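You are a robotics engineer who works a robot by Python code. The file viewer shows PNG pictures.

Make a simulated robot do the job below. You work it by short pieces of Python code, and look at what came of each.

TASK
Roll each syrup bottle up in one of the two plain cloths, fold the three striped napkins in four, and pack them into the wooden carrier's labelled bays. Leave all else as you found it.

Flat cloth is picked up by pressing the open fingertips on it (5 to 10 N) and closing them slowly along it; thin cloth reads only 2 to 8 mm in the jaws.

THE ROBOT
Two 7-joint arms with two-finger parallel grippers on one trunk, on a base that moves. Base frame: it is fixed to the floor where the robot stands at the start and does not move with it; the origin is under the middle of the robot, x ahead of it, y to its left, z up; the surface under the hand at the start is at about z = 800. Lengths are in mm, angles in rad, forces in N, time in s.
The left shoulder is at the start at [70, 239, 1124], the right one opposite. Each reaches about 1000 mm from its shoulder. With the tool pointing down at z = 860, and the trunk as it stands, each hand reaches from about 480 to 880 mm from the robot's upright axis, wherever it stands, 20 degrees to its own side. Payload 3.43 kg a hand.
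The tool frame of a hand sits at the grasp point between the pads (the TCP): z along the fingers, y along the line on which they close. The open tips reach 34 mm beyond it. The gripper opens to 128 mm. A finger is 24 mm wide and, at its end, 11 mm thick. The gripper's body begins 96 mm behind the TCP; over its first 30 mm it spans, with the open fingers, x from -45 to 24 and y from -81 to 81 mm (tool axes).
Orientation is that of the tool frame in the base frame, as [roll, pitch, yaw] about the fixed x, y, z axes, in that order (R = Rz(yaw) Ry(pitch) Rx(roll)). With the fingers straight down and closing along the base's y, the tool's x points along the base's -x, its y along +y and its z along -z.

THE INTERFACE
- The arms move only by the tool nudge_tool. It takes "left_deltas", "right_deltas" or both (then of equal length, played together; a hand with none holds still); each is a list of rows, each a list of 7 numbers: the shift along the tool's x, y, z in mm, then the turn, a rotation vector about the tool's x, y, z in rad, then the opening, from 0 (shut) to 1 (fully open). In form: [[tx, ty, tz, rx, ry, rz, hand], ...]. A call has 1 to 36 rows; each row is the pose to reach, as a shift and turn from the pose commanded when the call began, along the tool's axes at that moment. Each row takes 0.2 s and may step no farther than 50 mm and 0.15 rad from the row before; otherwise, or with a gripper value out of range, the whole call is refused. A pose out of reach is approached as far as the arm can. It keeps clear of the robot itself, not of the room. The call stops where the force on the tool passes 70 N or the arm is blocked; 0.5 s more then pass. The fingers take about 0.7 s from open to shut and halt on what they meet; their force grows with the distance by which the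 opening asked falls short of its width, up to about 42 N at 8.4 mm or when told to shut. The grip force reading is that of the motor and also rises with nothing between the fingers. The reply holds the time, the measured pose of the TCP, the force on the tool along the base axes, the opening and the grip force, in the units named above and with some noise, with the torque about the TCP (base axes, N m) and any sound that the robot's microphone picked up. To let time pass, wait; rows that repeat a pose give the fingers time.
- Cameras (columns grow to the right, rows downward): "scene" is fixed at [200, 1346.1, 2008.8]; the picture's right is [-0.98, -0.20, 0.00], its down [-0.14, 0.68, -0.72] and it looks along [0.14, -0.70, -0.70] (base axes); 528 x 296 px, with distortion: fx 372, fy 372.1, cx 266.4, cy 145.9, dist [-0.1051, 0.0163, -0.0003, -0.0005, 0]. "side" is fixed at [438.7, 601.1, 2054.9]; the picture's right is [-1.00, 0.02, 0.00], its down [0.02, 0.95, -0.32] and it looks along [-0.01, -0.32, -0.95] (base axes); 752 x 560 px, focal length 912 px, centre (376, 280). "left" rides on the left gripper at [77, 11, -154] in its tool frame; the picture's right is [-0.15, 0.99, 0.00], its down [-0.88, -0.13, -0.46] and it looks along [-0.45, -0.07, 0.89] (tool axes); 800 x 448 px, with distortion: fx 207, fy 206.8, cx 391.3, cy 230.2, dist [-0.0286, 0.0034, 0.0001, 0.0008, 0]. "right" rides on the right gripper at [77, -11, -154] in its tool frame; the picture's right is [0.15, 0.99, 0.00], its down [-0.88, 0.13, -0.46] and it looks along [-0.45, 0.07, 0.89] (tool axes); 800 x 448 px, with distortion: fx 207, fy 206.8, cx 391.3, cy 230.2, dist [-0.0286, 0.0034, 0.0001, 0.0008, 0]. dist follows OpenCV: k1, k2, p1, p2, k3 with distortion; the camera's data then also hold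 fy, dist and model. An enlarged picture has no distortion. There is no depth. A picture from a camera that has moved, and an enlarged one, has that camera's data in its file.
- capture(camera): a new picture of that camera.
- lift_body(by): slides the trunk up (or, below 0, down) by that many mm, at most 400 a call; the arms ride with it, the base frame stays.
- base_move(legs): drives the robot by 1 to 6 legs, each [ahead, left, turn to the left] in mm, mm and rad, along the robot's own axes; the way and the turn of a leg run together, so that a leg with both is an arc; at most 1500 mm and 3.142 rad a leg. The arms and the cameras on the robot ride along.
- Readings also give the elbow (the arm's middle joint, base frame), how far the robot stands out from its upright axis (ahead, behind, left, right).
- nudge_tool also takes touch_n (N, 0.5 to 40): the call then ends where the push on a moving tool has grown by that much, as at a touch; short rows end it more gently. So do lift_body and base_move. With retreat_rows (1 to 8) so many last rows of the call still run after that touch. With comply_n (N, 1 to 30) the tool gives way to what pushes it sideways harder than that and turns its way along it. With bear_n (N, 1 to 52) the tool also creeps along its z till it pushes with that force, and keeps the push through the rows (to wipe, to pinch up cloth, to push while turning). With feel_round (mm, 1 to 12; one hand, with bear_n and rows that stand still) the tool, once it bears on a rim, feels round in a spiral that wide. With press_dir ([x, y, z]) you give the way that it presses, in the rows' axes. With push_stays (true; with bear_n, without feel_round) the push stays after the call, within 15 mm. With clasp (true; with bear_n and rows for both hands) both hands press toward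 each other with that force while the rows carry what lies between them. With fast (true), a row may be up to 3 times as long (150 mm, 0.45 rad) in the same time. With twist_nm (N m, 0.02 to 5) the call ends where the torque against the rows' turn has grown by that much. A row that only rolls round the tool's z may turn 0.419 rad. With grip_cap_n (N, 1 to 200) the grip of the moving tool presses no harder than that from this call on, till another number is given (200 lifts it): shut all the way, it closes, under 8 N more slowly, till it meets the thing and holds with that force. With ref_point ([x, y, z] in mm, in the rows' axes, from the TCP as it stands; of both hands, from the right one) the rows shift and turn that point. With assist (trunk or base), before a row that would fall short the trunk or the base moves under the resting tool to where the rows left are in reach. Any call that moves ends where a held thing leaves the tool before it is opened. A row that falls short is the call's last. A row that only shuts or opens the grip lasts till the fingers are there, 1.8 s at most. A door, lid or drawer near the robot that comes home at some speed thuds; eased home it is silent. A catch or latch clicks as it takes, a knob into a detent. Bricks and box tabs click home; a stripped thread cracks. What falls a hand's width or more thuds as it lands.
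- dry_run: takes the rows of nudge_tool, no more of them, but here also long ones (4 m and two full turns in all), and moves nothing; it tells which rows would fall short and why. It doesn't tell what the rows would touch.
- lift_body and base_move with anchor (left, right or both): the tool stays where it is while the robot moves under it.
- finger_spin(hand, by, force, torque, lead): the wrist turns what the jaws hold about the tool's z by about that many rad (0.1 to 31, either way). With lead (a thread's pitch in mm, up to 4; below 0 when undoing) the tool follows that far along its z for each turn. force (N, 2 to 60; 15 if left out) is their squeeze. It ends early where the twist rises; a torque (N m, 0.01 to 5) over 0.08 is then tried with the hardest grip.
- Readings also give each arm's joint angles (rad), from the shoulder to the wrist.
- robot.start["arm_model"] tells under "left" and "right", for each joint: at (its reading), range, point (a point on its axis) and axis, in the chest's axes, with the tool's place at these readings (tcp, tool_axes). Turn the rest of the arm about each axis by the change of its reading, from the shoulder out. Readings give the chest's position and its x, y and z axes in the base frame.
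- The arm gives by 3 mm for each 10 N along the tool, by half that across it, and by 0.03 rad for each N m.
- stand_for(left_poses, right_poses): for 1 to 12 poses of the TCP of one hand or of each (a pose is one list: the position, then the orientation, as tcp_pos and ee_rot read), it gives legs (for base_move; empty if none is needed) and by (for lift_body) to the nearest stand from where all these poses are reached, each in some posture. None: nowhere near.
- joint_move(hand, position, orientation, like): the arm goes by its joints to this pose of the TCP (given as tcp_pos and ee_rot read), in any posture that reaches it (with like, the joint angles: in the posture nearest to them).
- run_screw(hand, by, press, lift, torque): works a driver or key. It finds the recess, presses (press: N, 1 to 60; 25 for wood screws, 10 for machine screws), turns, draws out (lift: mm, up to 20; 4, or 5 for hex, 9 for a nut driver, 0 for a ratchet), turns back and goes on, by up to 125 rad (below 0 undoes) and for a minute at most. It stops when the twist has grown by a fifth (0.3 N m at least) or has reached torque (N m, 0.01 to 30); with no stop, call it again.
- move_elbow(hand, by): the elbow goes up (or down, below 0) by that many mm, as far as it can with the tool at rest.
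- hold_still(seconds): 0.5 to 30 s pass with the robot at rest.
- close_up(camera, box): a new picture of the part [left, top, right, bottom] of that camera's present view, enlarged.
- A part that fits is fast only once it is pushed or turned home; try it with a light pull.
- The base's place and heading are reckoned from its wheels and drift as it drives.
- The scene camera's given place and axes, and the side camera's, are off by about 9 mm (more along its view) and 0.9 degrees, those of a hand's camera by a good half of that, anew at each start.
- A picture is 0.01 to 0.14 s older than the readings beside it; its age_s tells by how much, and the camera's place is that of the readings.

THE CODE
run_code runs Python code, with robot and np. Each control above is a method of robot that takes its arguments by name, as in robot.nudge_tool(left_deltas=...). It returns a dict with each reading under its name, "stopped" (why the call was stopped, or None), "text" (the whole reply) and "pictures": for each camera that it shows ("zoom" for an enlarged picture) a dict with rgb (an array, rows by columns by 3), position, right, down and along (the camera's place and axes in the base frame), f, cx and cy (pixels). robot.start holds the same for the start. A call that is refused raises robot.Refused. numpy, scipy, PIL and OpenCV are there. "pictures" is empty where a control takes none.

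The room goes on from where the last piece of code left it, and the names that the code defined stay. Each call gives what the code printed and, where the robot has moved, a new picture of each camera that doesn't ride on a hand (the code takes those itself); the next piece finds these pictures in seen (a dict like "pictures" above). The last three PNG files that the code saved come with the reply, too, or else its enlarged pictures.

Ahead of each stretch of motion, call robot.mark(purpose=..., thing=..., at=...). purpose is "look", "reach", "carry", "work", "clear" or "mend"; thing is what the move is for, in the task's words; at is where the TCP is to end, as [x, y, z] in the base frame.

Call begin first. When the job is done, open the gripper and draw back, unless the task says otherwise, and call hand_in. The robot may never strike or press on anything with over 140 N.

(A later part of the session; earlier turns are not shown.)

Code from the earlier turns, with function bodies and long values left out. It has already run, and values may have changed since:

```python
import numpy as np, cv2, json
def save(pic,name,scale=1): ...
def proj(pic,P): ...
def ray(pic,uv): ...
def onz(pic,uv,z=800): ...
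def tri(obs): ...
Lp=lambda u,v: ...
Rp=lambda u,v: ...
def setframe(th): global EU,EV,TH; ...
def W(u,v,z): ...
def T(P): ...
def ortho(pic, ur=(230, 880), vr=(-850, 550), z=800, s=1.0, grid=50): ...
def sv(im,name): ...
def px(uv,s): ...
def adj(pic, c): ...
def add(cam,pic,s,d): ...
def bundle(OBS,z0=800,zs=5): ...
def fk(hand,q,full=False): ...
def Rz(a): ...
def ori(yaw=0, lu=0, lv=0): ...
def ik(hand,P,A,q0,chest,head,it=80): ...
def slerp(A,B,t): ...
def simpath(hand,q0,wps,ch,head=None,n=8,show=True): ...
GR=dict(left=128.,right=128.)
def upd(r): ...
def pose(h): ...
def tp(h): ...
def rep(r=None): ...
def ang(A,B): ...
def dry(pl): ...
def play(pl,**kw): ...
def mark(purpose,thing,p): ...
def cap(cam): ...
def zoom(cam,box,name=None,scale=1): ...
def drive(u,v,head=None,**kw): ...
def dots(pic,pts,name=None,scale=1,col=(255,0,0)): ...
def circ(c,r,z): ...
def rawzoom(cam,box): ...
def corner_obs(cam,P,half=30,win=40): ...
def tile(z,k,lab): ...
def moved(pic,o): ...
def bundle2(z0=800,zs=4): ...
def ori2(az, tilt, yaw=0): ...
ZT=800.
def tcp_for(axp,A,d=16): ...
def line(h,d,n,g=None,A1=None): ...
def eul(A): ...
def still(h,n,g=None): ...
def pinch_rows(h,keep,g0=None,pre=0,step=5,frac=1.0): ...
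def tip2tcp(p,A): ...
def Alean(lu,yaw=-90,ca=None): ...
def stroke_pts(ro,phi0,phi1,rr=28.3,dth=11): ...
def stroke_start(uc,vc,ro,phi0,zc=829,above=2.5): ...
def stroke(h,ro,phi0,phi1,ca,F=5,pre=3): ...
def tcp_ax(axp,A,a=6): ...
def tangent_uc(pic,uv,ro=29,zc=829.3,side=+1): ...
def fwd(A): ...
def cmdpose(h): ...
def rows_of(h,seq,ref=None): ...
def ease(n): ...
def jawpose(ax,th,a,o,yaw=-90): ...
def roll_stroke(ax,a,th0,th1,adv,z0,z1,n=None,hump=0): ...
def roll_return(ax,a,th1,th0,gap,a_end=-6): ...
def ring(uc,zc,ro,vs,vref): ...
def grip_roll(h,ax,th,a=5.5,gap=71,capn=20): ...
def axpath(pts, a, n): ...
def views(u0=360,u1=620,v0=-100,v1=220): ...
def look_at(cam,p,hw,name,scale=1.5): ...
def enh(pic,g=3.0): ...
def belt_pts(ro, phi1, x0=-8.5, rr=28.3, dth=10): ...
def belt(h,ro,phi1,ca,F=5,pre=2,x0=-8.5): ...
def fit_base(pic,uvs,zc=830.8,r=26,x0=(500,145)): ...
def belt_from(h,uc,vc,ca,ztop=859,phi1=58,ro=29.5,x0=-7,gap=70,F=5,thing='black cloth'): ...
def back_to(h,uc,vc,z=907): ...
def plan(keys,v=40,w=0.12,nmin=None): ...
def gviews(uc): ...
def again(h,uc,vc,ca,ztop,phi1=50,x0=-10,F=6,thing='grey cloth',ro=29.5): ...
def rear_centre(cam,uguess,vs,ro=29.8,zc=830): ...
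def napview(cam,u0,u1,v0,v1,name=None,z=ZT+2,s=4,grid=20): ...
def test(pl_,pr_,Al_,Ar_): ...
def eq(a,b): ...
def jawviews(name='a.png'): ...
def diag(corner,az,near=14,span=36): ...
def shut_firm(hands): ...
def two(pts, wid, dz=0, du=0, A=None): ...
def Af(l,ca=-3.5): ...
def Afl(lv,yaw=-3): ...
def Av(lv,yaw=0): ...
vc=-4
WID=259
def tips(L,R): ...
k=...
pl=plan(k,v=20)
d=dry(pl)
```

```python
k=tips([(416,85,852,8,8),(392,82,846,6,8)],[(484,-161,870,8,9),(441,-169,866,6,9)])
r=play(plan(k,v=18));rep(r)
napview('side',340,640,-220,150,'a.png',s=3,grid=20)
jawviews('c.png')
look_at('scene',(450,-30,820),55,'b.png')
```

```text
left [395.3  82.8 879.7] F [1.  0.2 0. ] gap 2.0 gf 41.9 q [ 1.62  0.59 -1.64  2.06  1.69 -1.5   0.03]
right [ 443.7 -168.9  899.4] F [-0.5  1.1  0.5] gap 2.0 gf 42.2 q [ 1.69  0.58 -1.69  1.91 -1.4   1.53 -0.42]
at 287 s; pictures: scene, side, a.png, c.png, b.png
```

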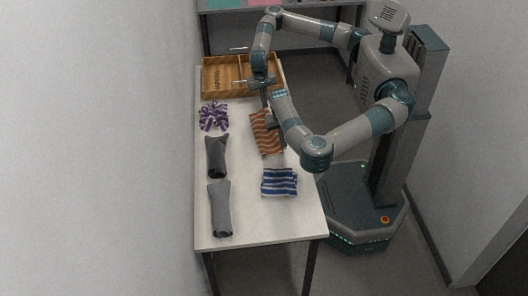

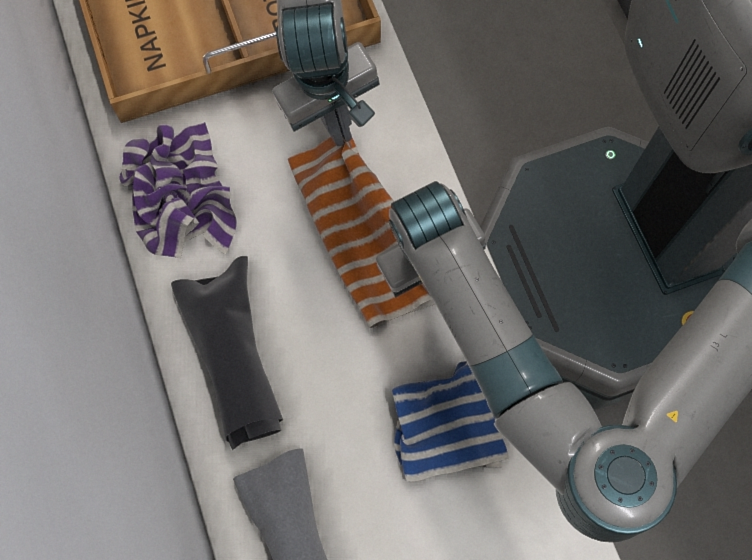

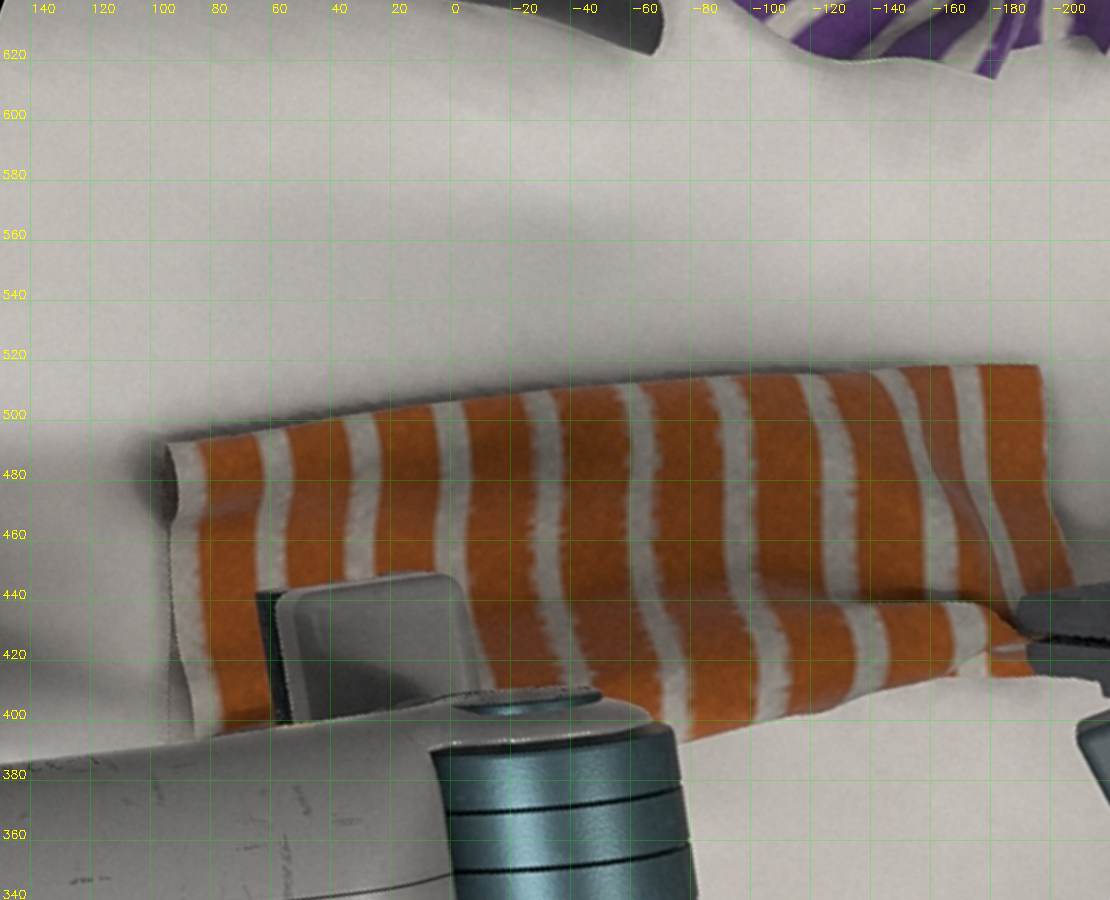

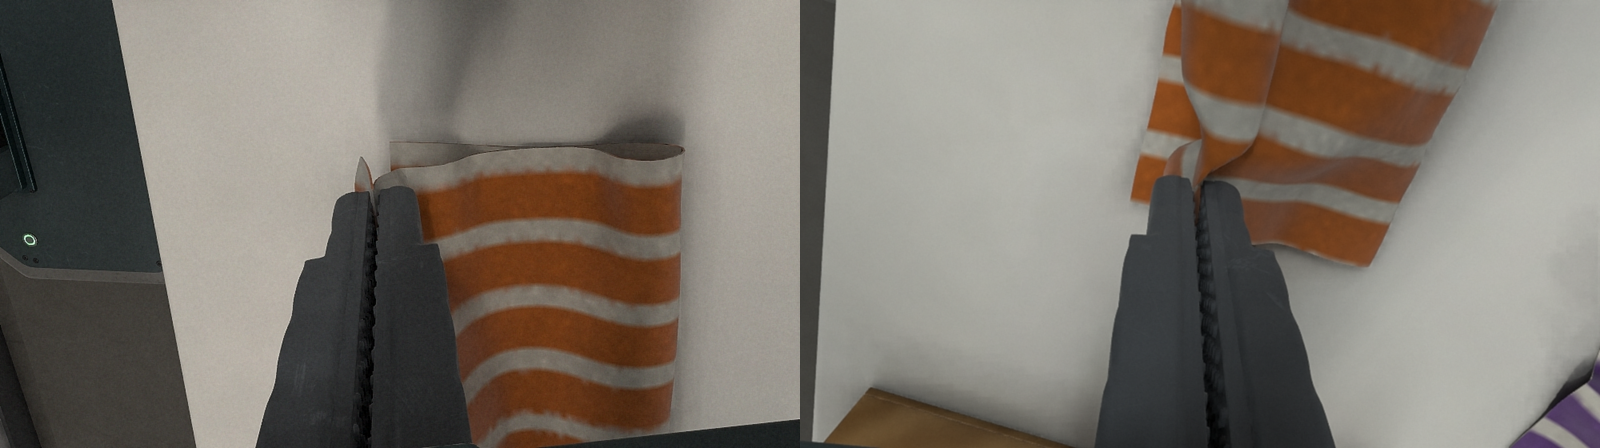

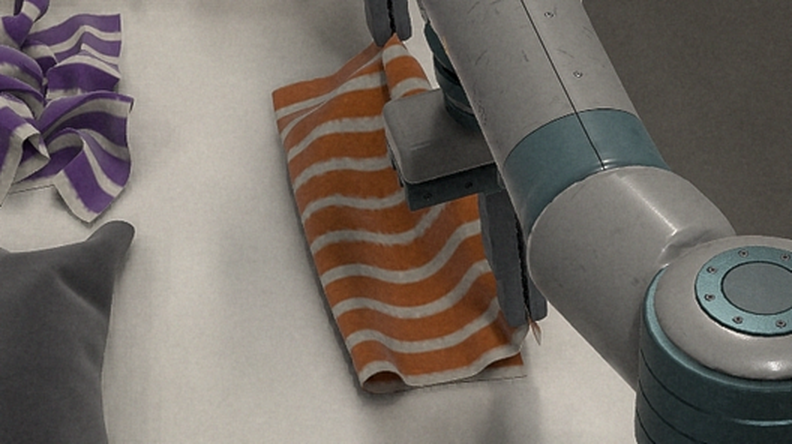

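```python
sv(np.vstack([cap('left')['rgb'],cap('right')['rgb']]).astype(np.uint8),'a.png')
zoom('right',[340,100,440,230],'b.png')
look_at('side',(430,-150,840),50,'c.png',1.2)
```

```text
at 287 s; pictures: a.png, b.png, c.png
```

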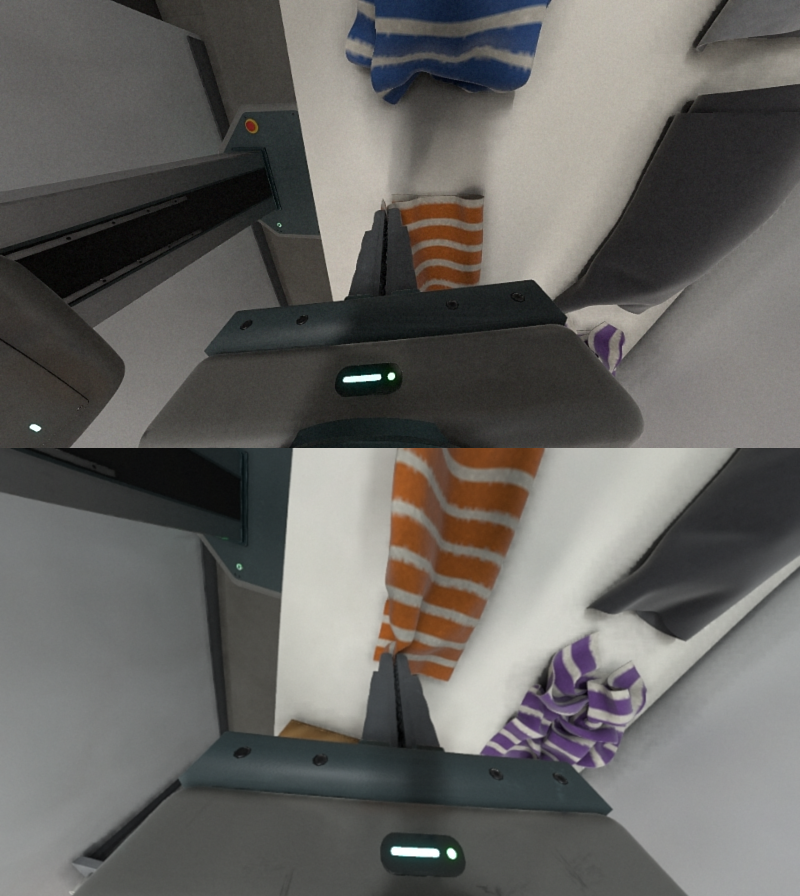

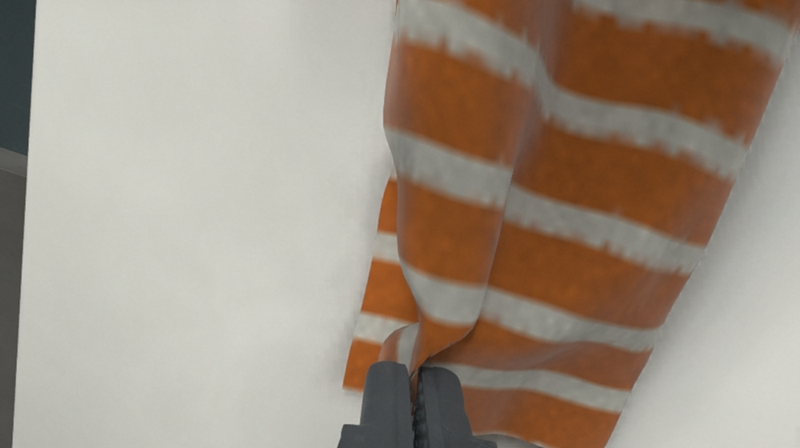

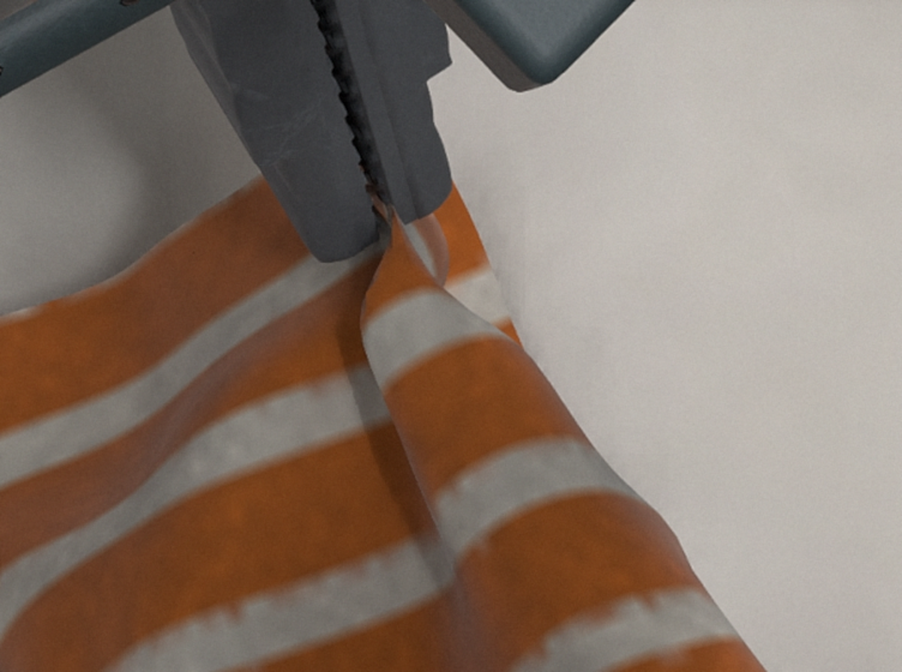

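```python
mark('mend','orange striped napkin',(520,105,860))
k=tips([(455,92,856,5,7),(515,103,826,0,5)],[(495,-158,858,5,7),(545,-148,826,0,5)])
r=play(plan(k,v=26))
k={'left':[((513,103,866),ori(-85),30),((505,101,900),ori(-85),42)],'right':[((543,-148,866),ori(-85),30),((535,-151,900),ori(-85),42)]}
r=play(plan(k,v=14));rep(r)
napview('side',340,640,-230,150,'a.png',s=3,grid=20)
zl=zoom('left',[230,120,480,290]);zr=zoom('right',[260,120,510,290])
sv(np.hstack([ortho(zl,(350,560),(20,140),ZT+1,s=4.5,grid=10),ortho(zr,(380,590),(-230,-110),ZT+1,s=4.5,grid=10)]),'b.png')
```

```text
left [505.6 101.4 900.3] F [ 0.4 -0.8 -0.7] gap 42.0 gf 0.0 q [ 1.65  0.56 -1.63  1.78  1.63 -1.54 -0.27]
right [ 535.1 -151.6  900. ] F [-0.7  0.9  0.6] gap 42.0 gf 0.0 q [ 1.69  0.49 -1.7   1.65 -1.48  1.49 -0.5 ]
at 291 s; pictures: scene, side, a.png, b.png
```

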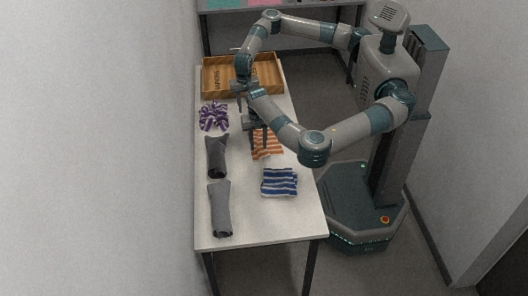

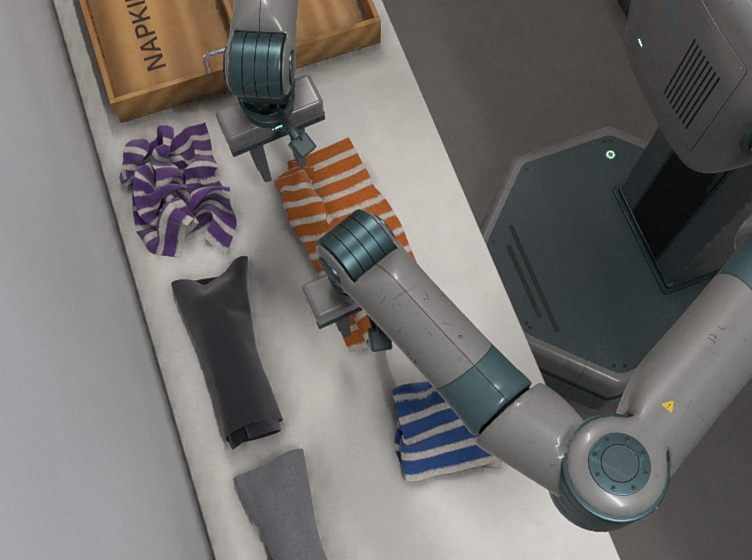

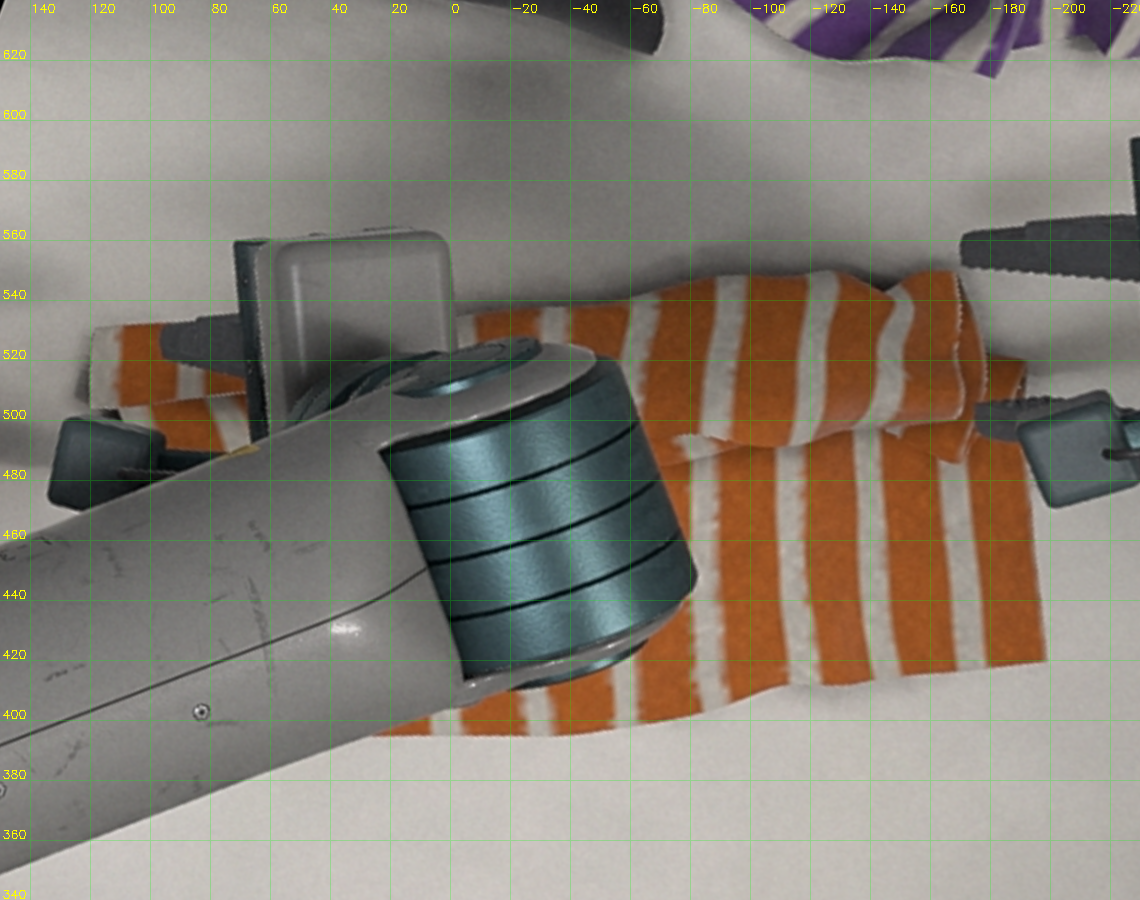

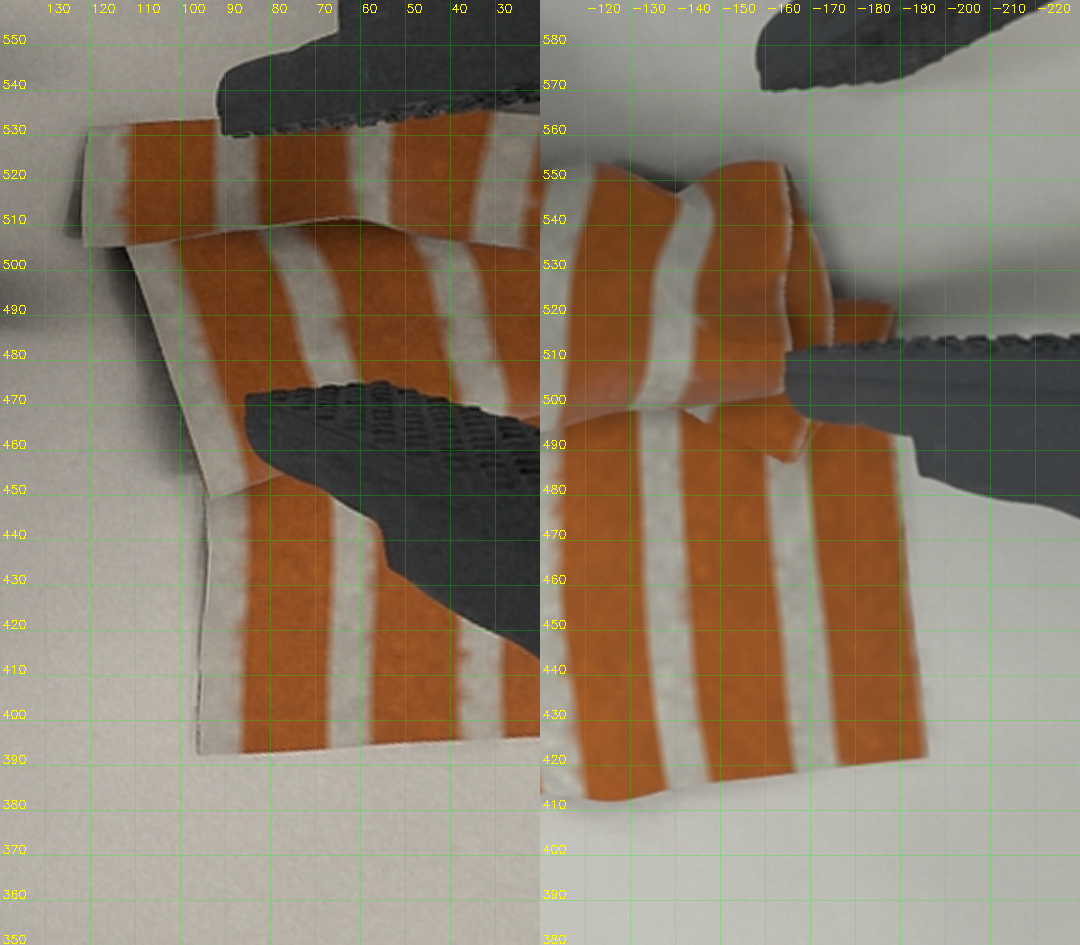

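```python
AL=ori(-89,-1.0);AR=ori(-84,-0.5)
pL=(423.5,81);pR=(451.5,-178.5)
mark('reach','orange striped napkin',(*pL,835))
pl=plan({'left':[((440,85,880),AL,39),((*pL,856),AL,39),((*pL,836),AL,39)],'right':[((468,-174,880),AR,42),((*pR,856),AR,42),((*pR,836),AR,42)]},v=18)
r=play(pl);rep(r)
jawviews('a.png')
a,b=eq(pinch_rows('left',(1,0,0),pre=3,step=4),pinch_rows('right',(1,0,0),pre=3,step=4))
r=upd(robot.nudge_tool(left_deltas=a,right_deltas=b,bear_n=8));GR['left']=GR['right']=0;rep(r)
jawviews('b.png')
```

```text
left [423.6  80.  835.6] F [0.5 0.2 0.4] gap 39.0 gf 0.1 q [ 1.58  0.57 -1.71  2.05  1.49 -1.44 -0.07]
right [ 451.8 -178.2  835.6] F [-0.4  0.3  2.1] gap 42.0 gf 0.2 q [ 1.62  0.62 -1.77  1.97 -1.61  1.39 -0.32]
left [440.7  80.7 835.2] F [-1.8  0.2  8.3] gap 1.9 gf 42.5 q [ 1.57  0.56 -1.7   1.99  1.5  -1.44 -0.12]
right [ 470.4 -175.6  835.2] F [-2.4 -0.3  8.2] gap 1.9 gf 42.9 q [ 1.62  0.6  -1.76  1.91 -1.61  1.4  -0.36]
at 297 s; pictures: scene, side, a.png, b.png
```

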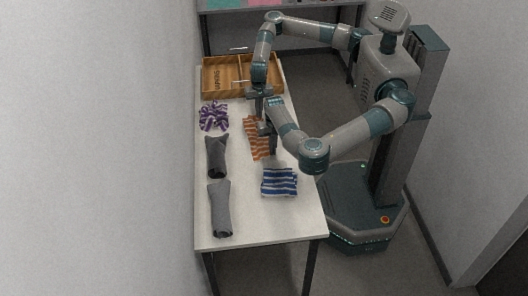

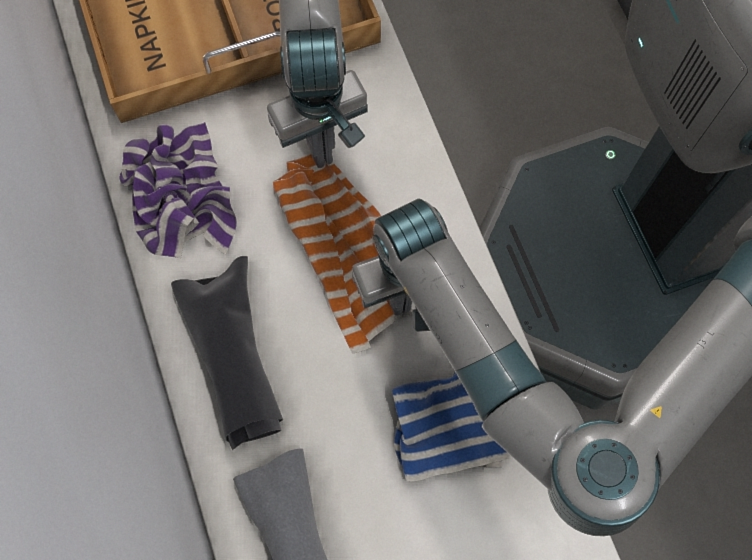

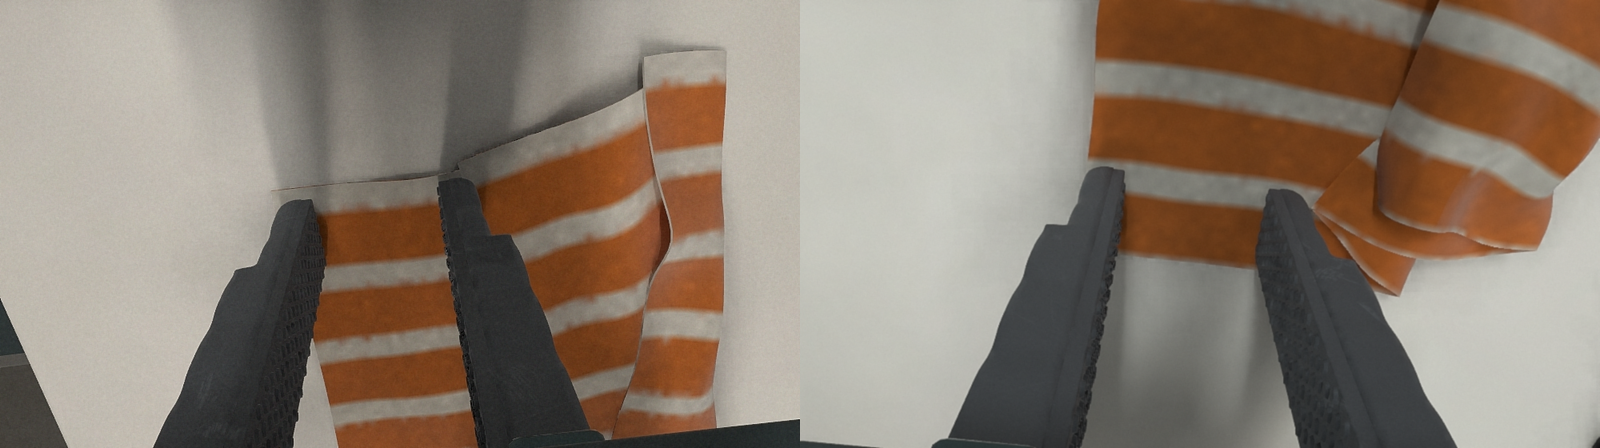

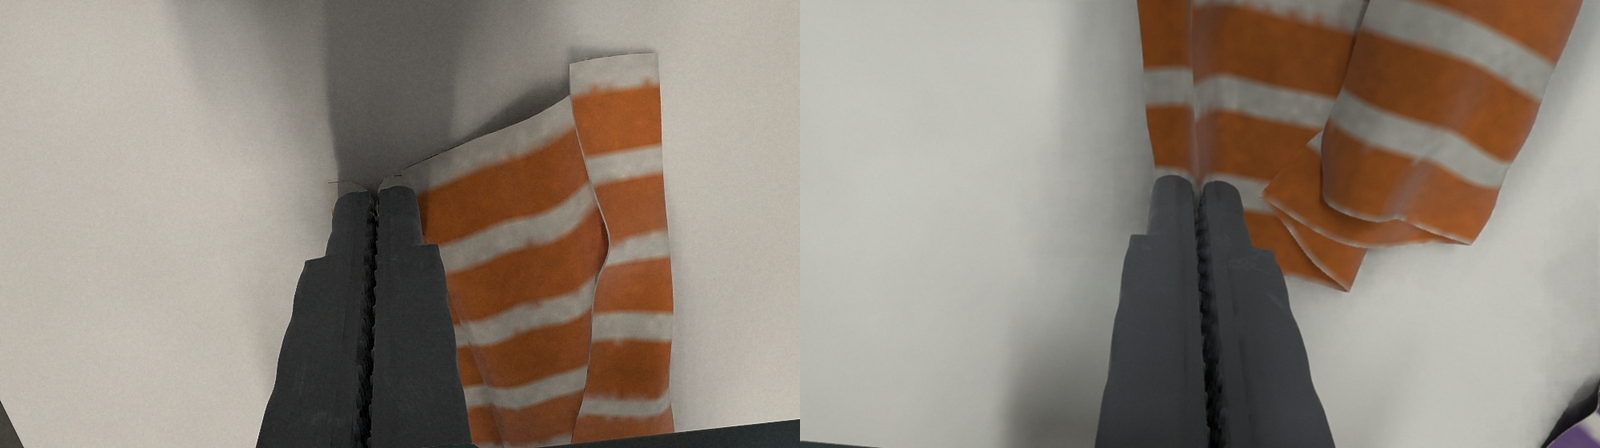

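```python
vc=-30;WID=258.5
mark('work','orange striped napkin',(345,vc+129,1110))
k=two([(445,-45,880,-4),(410,-38,985,-9),(352,vc,1078,-12)],WID)
k['left'][0]=(k['left'][0][0]+np.array([-8,0,0]),ori(-88,-4),0);k['right'][0]=(k['right'][0][0]+np.array([8,0,0]),ori(-87,-4),0)
r=play(plan(k,v=32));rep(r)
look_at('scene',(360,vc,950),70,'a.png')
look_at('side',(360,vc,950),200,'b.png',1.2)
jawviews('c.png')
```

```text
left [ 345.4   98.8 1110.4] F [ 0.3 -0.7 -0.5] gap 1.9 gf 41.9 q [ 2.06  0.63 -1.42  2.23  1.94 -1.68  0.07]
right [ 346.2 -159.4 1111.2] F [0.4 1.  0.4] gap 1.9 gf 41.6 q [ 2.11  0.62 -1.48  2.22 -1.18  1.62  0.05]
at 302 s; pictures: scene, side, a.png, b.png, c.png
```

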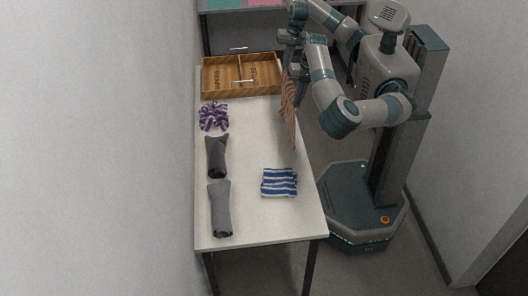

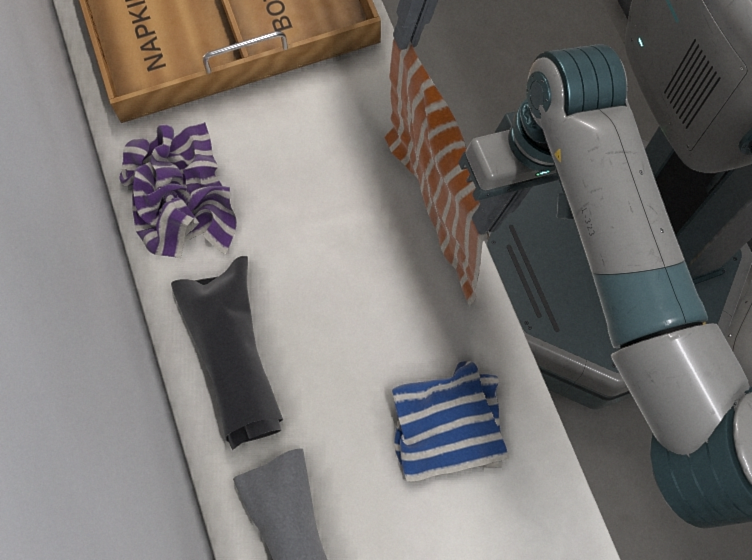

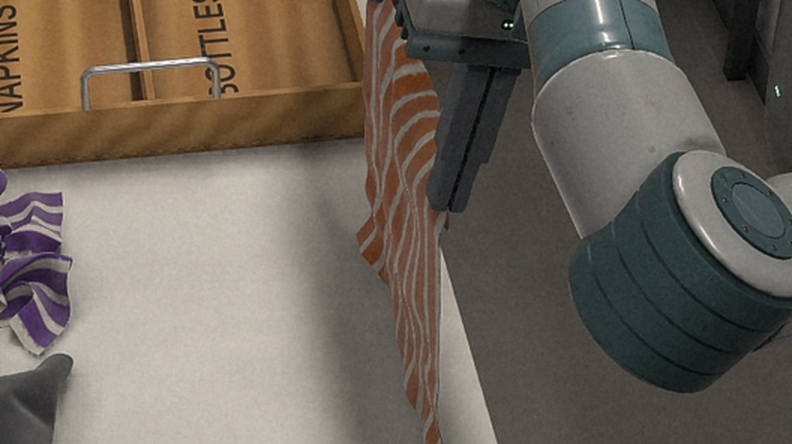

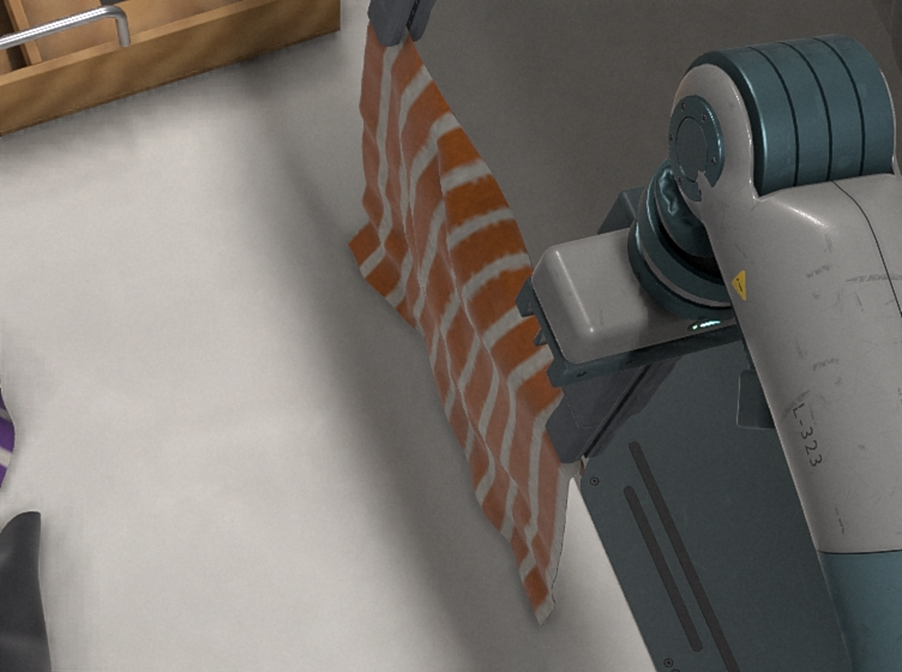

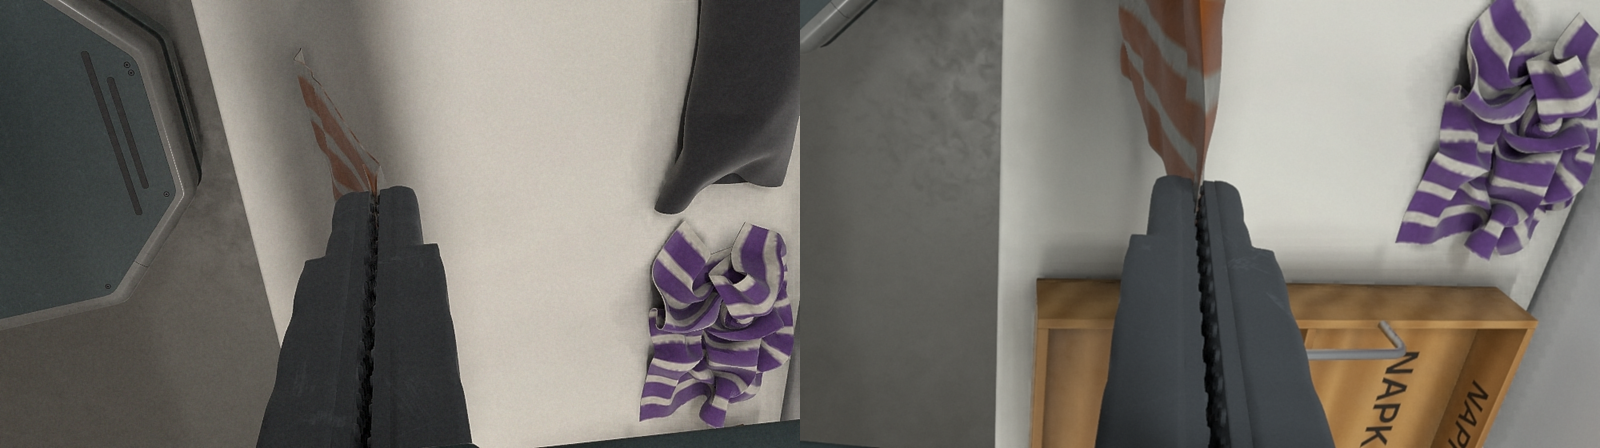

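```python
k=two([(354,vc,1057,-12),(384,vc,1034,-9),(425,vc,997,-5),(490,vc,940,2),(592,vc,876,12)],WID)
mark('work','orange striped napkin',k['left'][-1][0])
r=play(plan(k,v=26));rep(r)
napview('side',320,640,-220,170,'a.png',s=3,grid=20)
zl=zoom('left',[230,100,480,290]);zr=zoom('right',[230,100,480,290])
sv(np.hstack([ortho(zl,(330,600),(20,170),ZT+1,s=3.5,grid=10),ortho(zr,(330,600),(-230,-80),ZT+1,s=3.5,grid=10)]),'b.png')
```

```text
left [599.   98.3 909.8] F [0.3 0.4 0.5] gap 1.8 gf 42.3 q [ 1.62  0.35 -1.61  1.16  1.77 -1.71 -0.74]
right [ 599.3 -161.   909.9] F [-0.8  0.8  0.9] gap 1.9 gf 42.4 q [ 1.66  0.34 -1.67  1.17 -1.32  1.67 -0.75]
at 305 s; pictures: scene, side, a.png, b.png
```

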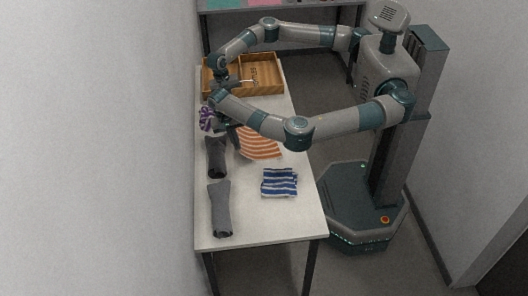

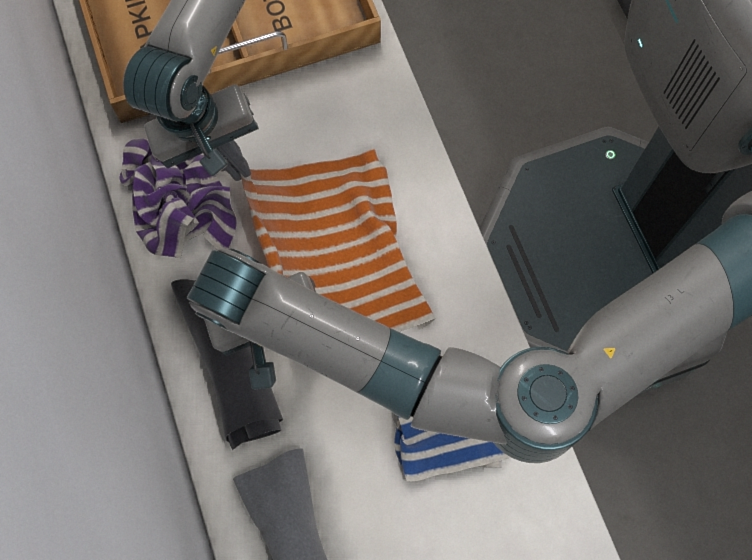

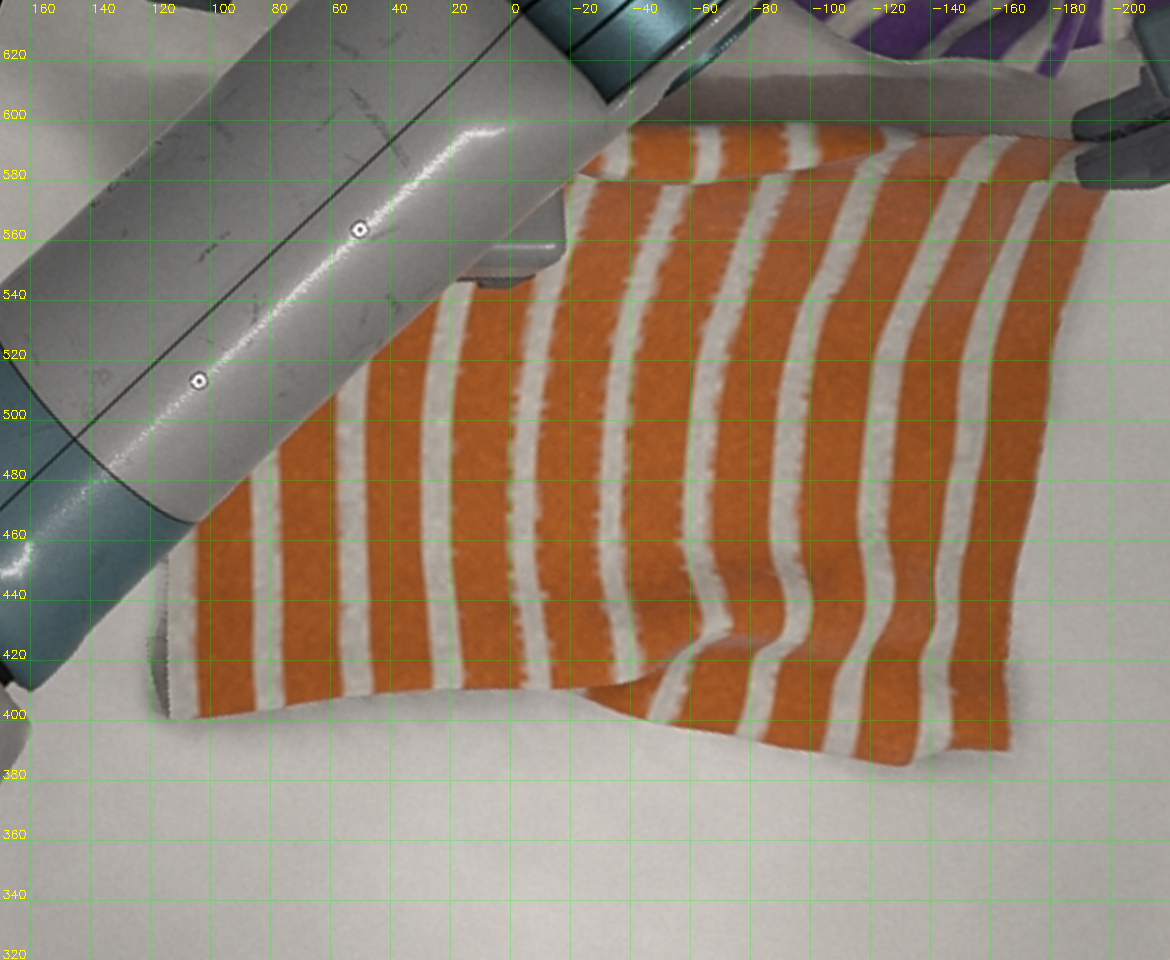

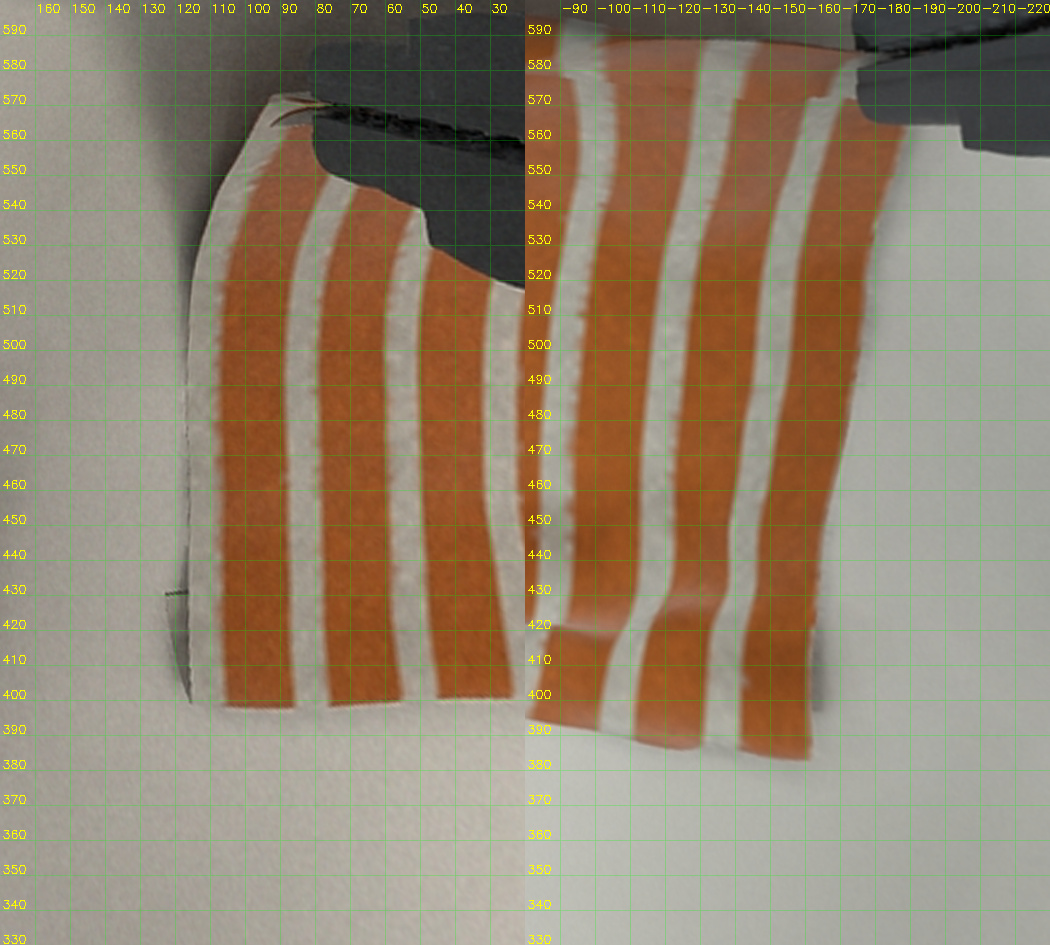

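```python
print([ (j['range']) for j in robot.start['arm_model']['left']['joints']] if 'joints' in robot.start['arm_model']['left'] else robot.start['arm_model']['left'])
for ln in (0,-8,6):
    k=two([(490,vc,965,6),(380,vc,1060,0),(275,vc,1066,ln),(255,vc,1030,ln),(258,vc,990,ln)],WID)
    pl=plan(k,v=34)
    d=dry(pl);print(ln,d['text'][:500])
pic=cap('side')
for v in(-200,0,150): print(v,proj(pic,W(290,v,800)))
napview('side',250,350,-220,170,'a.png',s=3,grid=10)
```

```text
{'at': [-0.10071, 2.1581, 0.30072, 2.07345, 2.16683, -1.43449, 0.58434], 'range': [[-1.15192, 2.96706], [-0.40143, 2.56563], [-2.56563, 2.56563], [0.03491, 2.51327], [-2.86234, 2.86234], [-2.00713, 2.00713], [-3.00197, 3.00197]], 'point': [[68.0, 162.3, -0.7], [68.0, 238.5, -0.6], [75.1, 345.4, 70.4], [123.3, 589.5, 240.9], [229.4, 552.1, 244.6], [418.9, 427.4, 213.9], [419.0, 427.3, 158.9]], 'axis': [[0.0, -1.0, -0.0009], [0.9951, 0.0001, -0.0989], [-0.0548, -0.832, -0.5521], [0.2161, 0.53, -0.82], [-0.8278, 0.5447, 0.1339], [-0.5497, -0.8354, -0.0001], [-0.0017, 0.001, 1.0]], 'slides': [False, False, False, False, False, False, False], 'tcp': [419.3, 427.2, -22.1], 'tool_axes': [[-1.0, -0.0024, -0.0017], [-0.0024, 1.0, -0.001], [0.0017, -0.001, -1.0]]}
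16 rows; every row is in reach
0 every row is in reach
16 rows; left hand would fall short: row 15, 16 (row 15: joint 4 at its end (1 is at the shoulder); short by 9.0 mm and 0.0 rad; the last pose is in reach with the trunk moved by -50.0 mm; with assist the robot looks for a place from which the rows are in reach)
right hand would fall short: row 16 (row 16: joint 4 at its end (1 is at the shoulder); short by 16.0 mm and 0.0 rad; the last pose is in reach with the trunk moved by -50.0 mm; with assist the robot looks for a place from which the rows are in reach)
-8 left hand would fall short: row 15, 16 (row 15: joint 4 at its end (1 is at the shoulder); short by 9.0 mm and 0.0 rad; the last pose is in reach with the trunk moved by -50.0 mm; with assist the robot looks for a place from which the rows are in reach)
right hand would fall short: row 16 (row 16: joint 4 at its end (1 is at the shoulder); short by 16.0 mm and 0.0 rad; the last pose is in reach with the trunk moved by -50.0 mm; with assist the robot looks for a place from which the rows are in r
16 rows; every row is in reach
6 every row is in reach
-200 [427.85 110.62]
0 [476.83 224.09]
150 [516.55 316.11]
at 305 s; pictures: scene, side, a.png
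```

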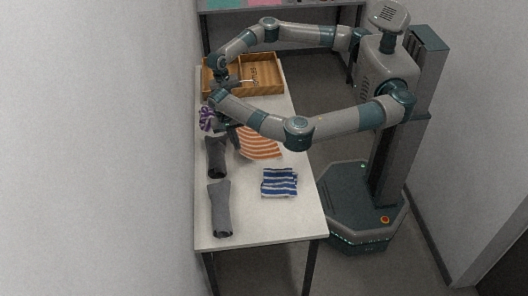

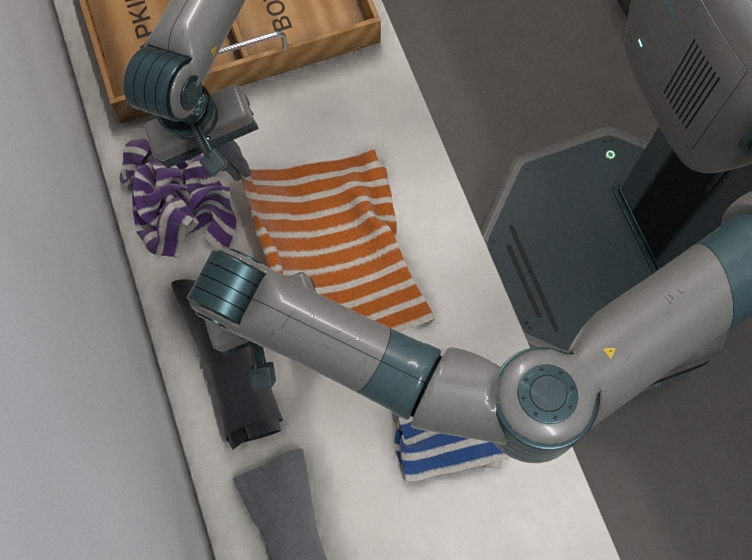

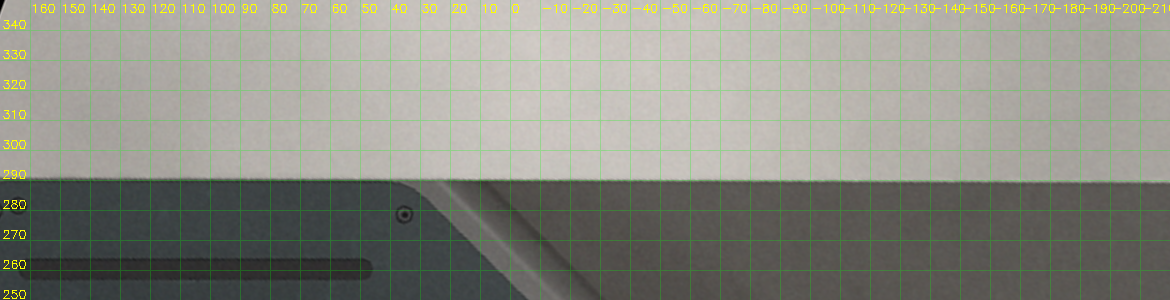

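```python
mark('mend','orange striped napkin',(592,vc+129,910))
k=two([(490,vc,965,6),(380,vc,1058,2),(285,vc,1068,3),(254,vc,1055,3)],WID)
r=play(plan(k,v=32))
look_at('side',(280,vc,900),190,'c.png',1.2)
k=two([(252,vc,1020,3),(266,vc,988,3),(305,vc,968,2),(380,vc,940,2),(480,vc,902,7),(585,vc,874,12)],WID)
r=play(plan(k,v=26));rep(r)
napview('side',320,640,-220,170,'a.png',s=3,grid=20)
zl=zoom('left',[230,100,480,290]);zr=zoom('right',[230,100,480,290])
sv(np.hstack([ortho(zl,(330,600),(20,170),ZT+1,s=3.5,grid=10),ortho(zr,(330,600),(-230,-80),ZT+1,s=3.5,grid=10)]),'b.png')
```

```text
left [592.   99.6 907.7] F [-0.2  0.5  0. ] gap 1.8 gf 42.1 q [ 1.64  0.36 -1.65  1.2   1.8  -1.68 -0.73]
right [ 592.7 -159.4  907.7] F [-1.5  0.7  0.7] gap 1.9 gf 41.8 q [ 1.66  0.35 -1.7   1.19 -1.3   1.66 -0.74]
at 315 s; pictures: scene, side, c.png, a.png, b.png
```

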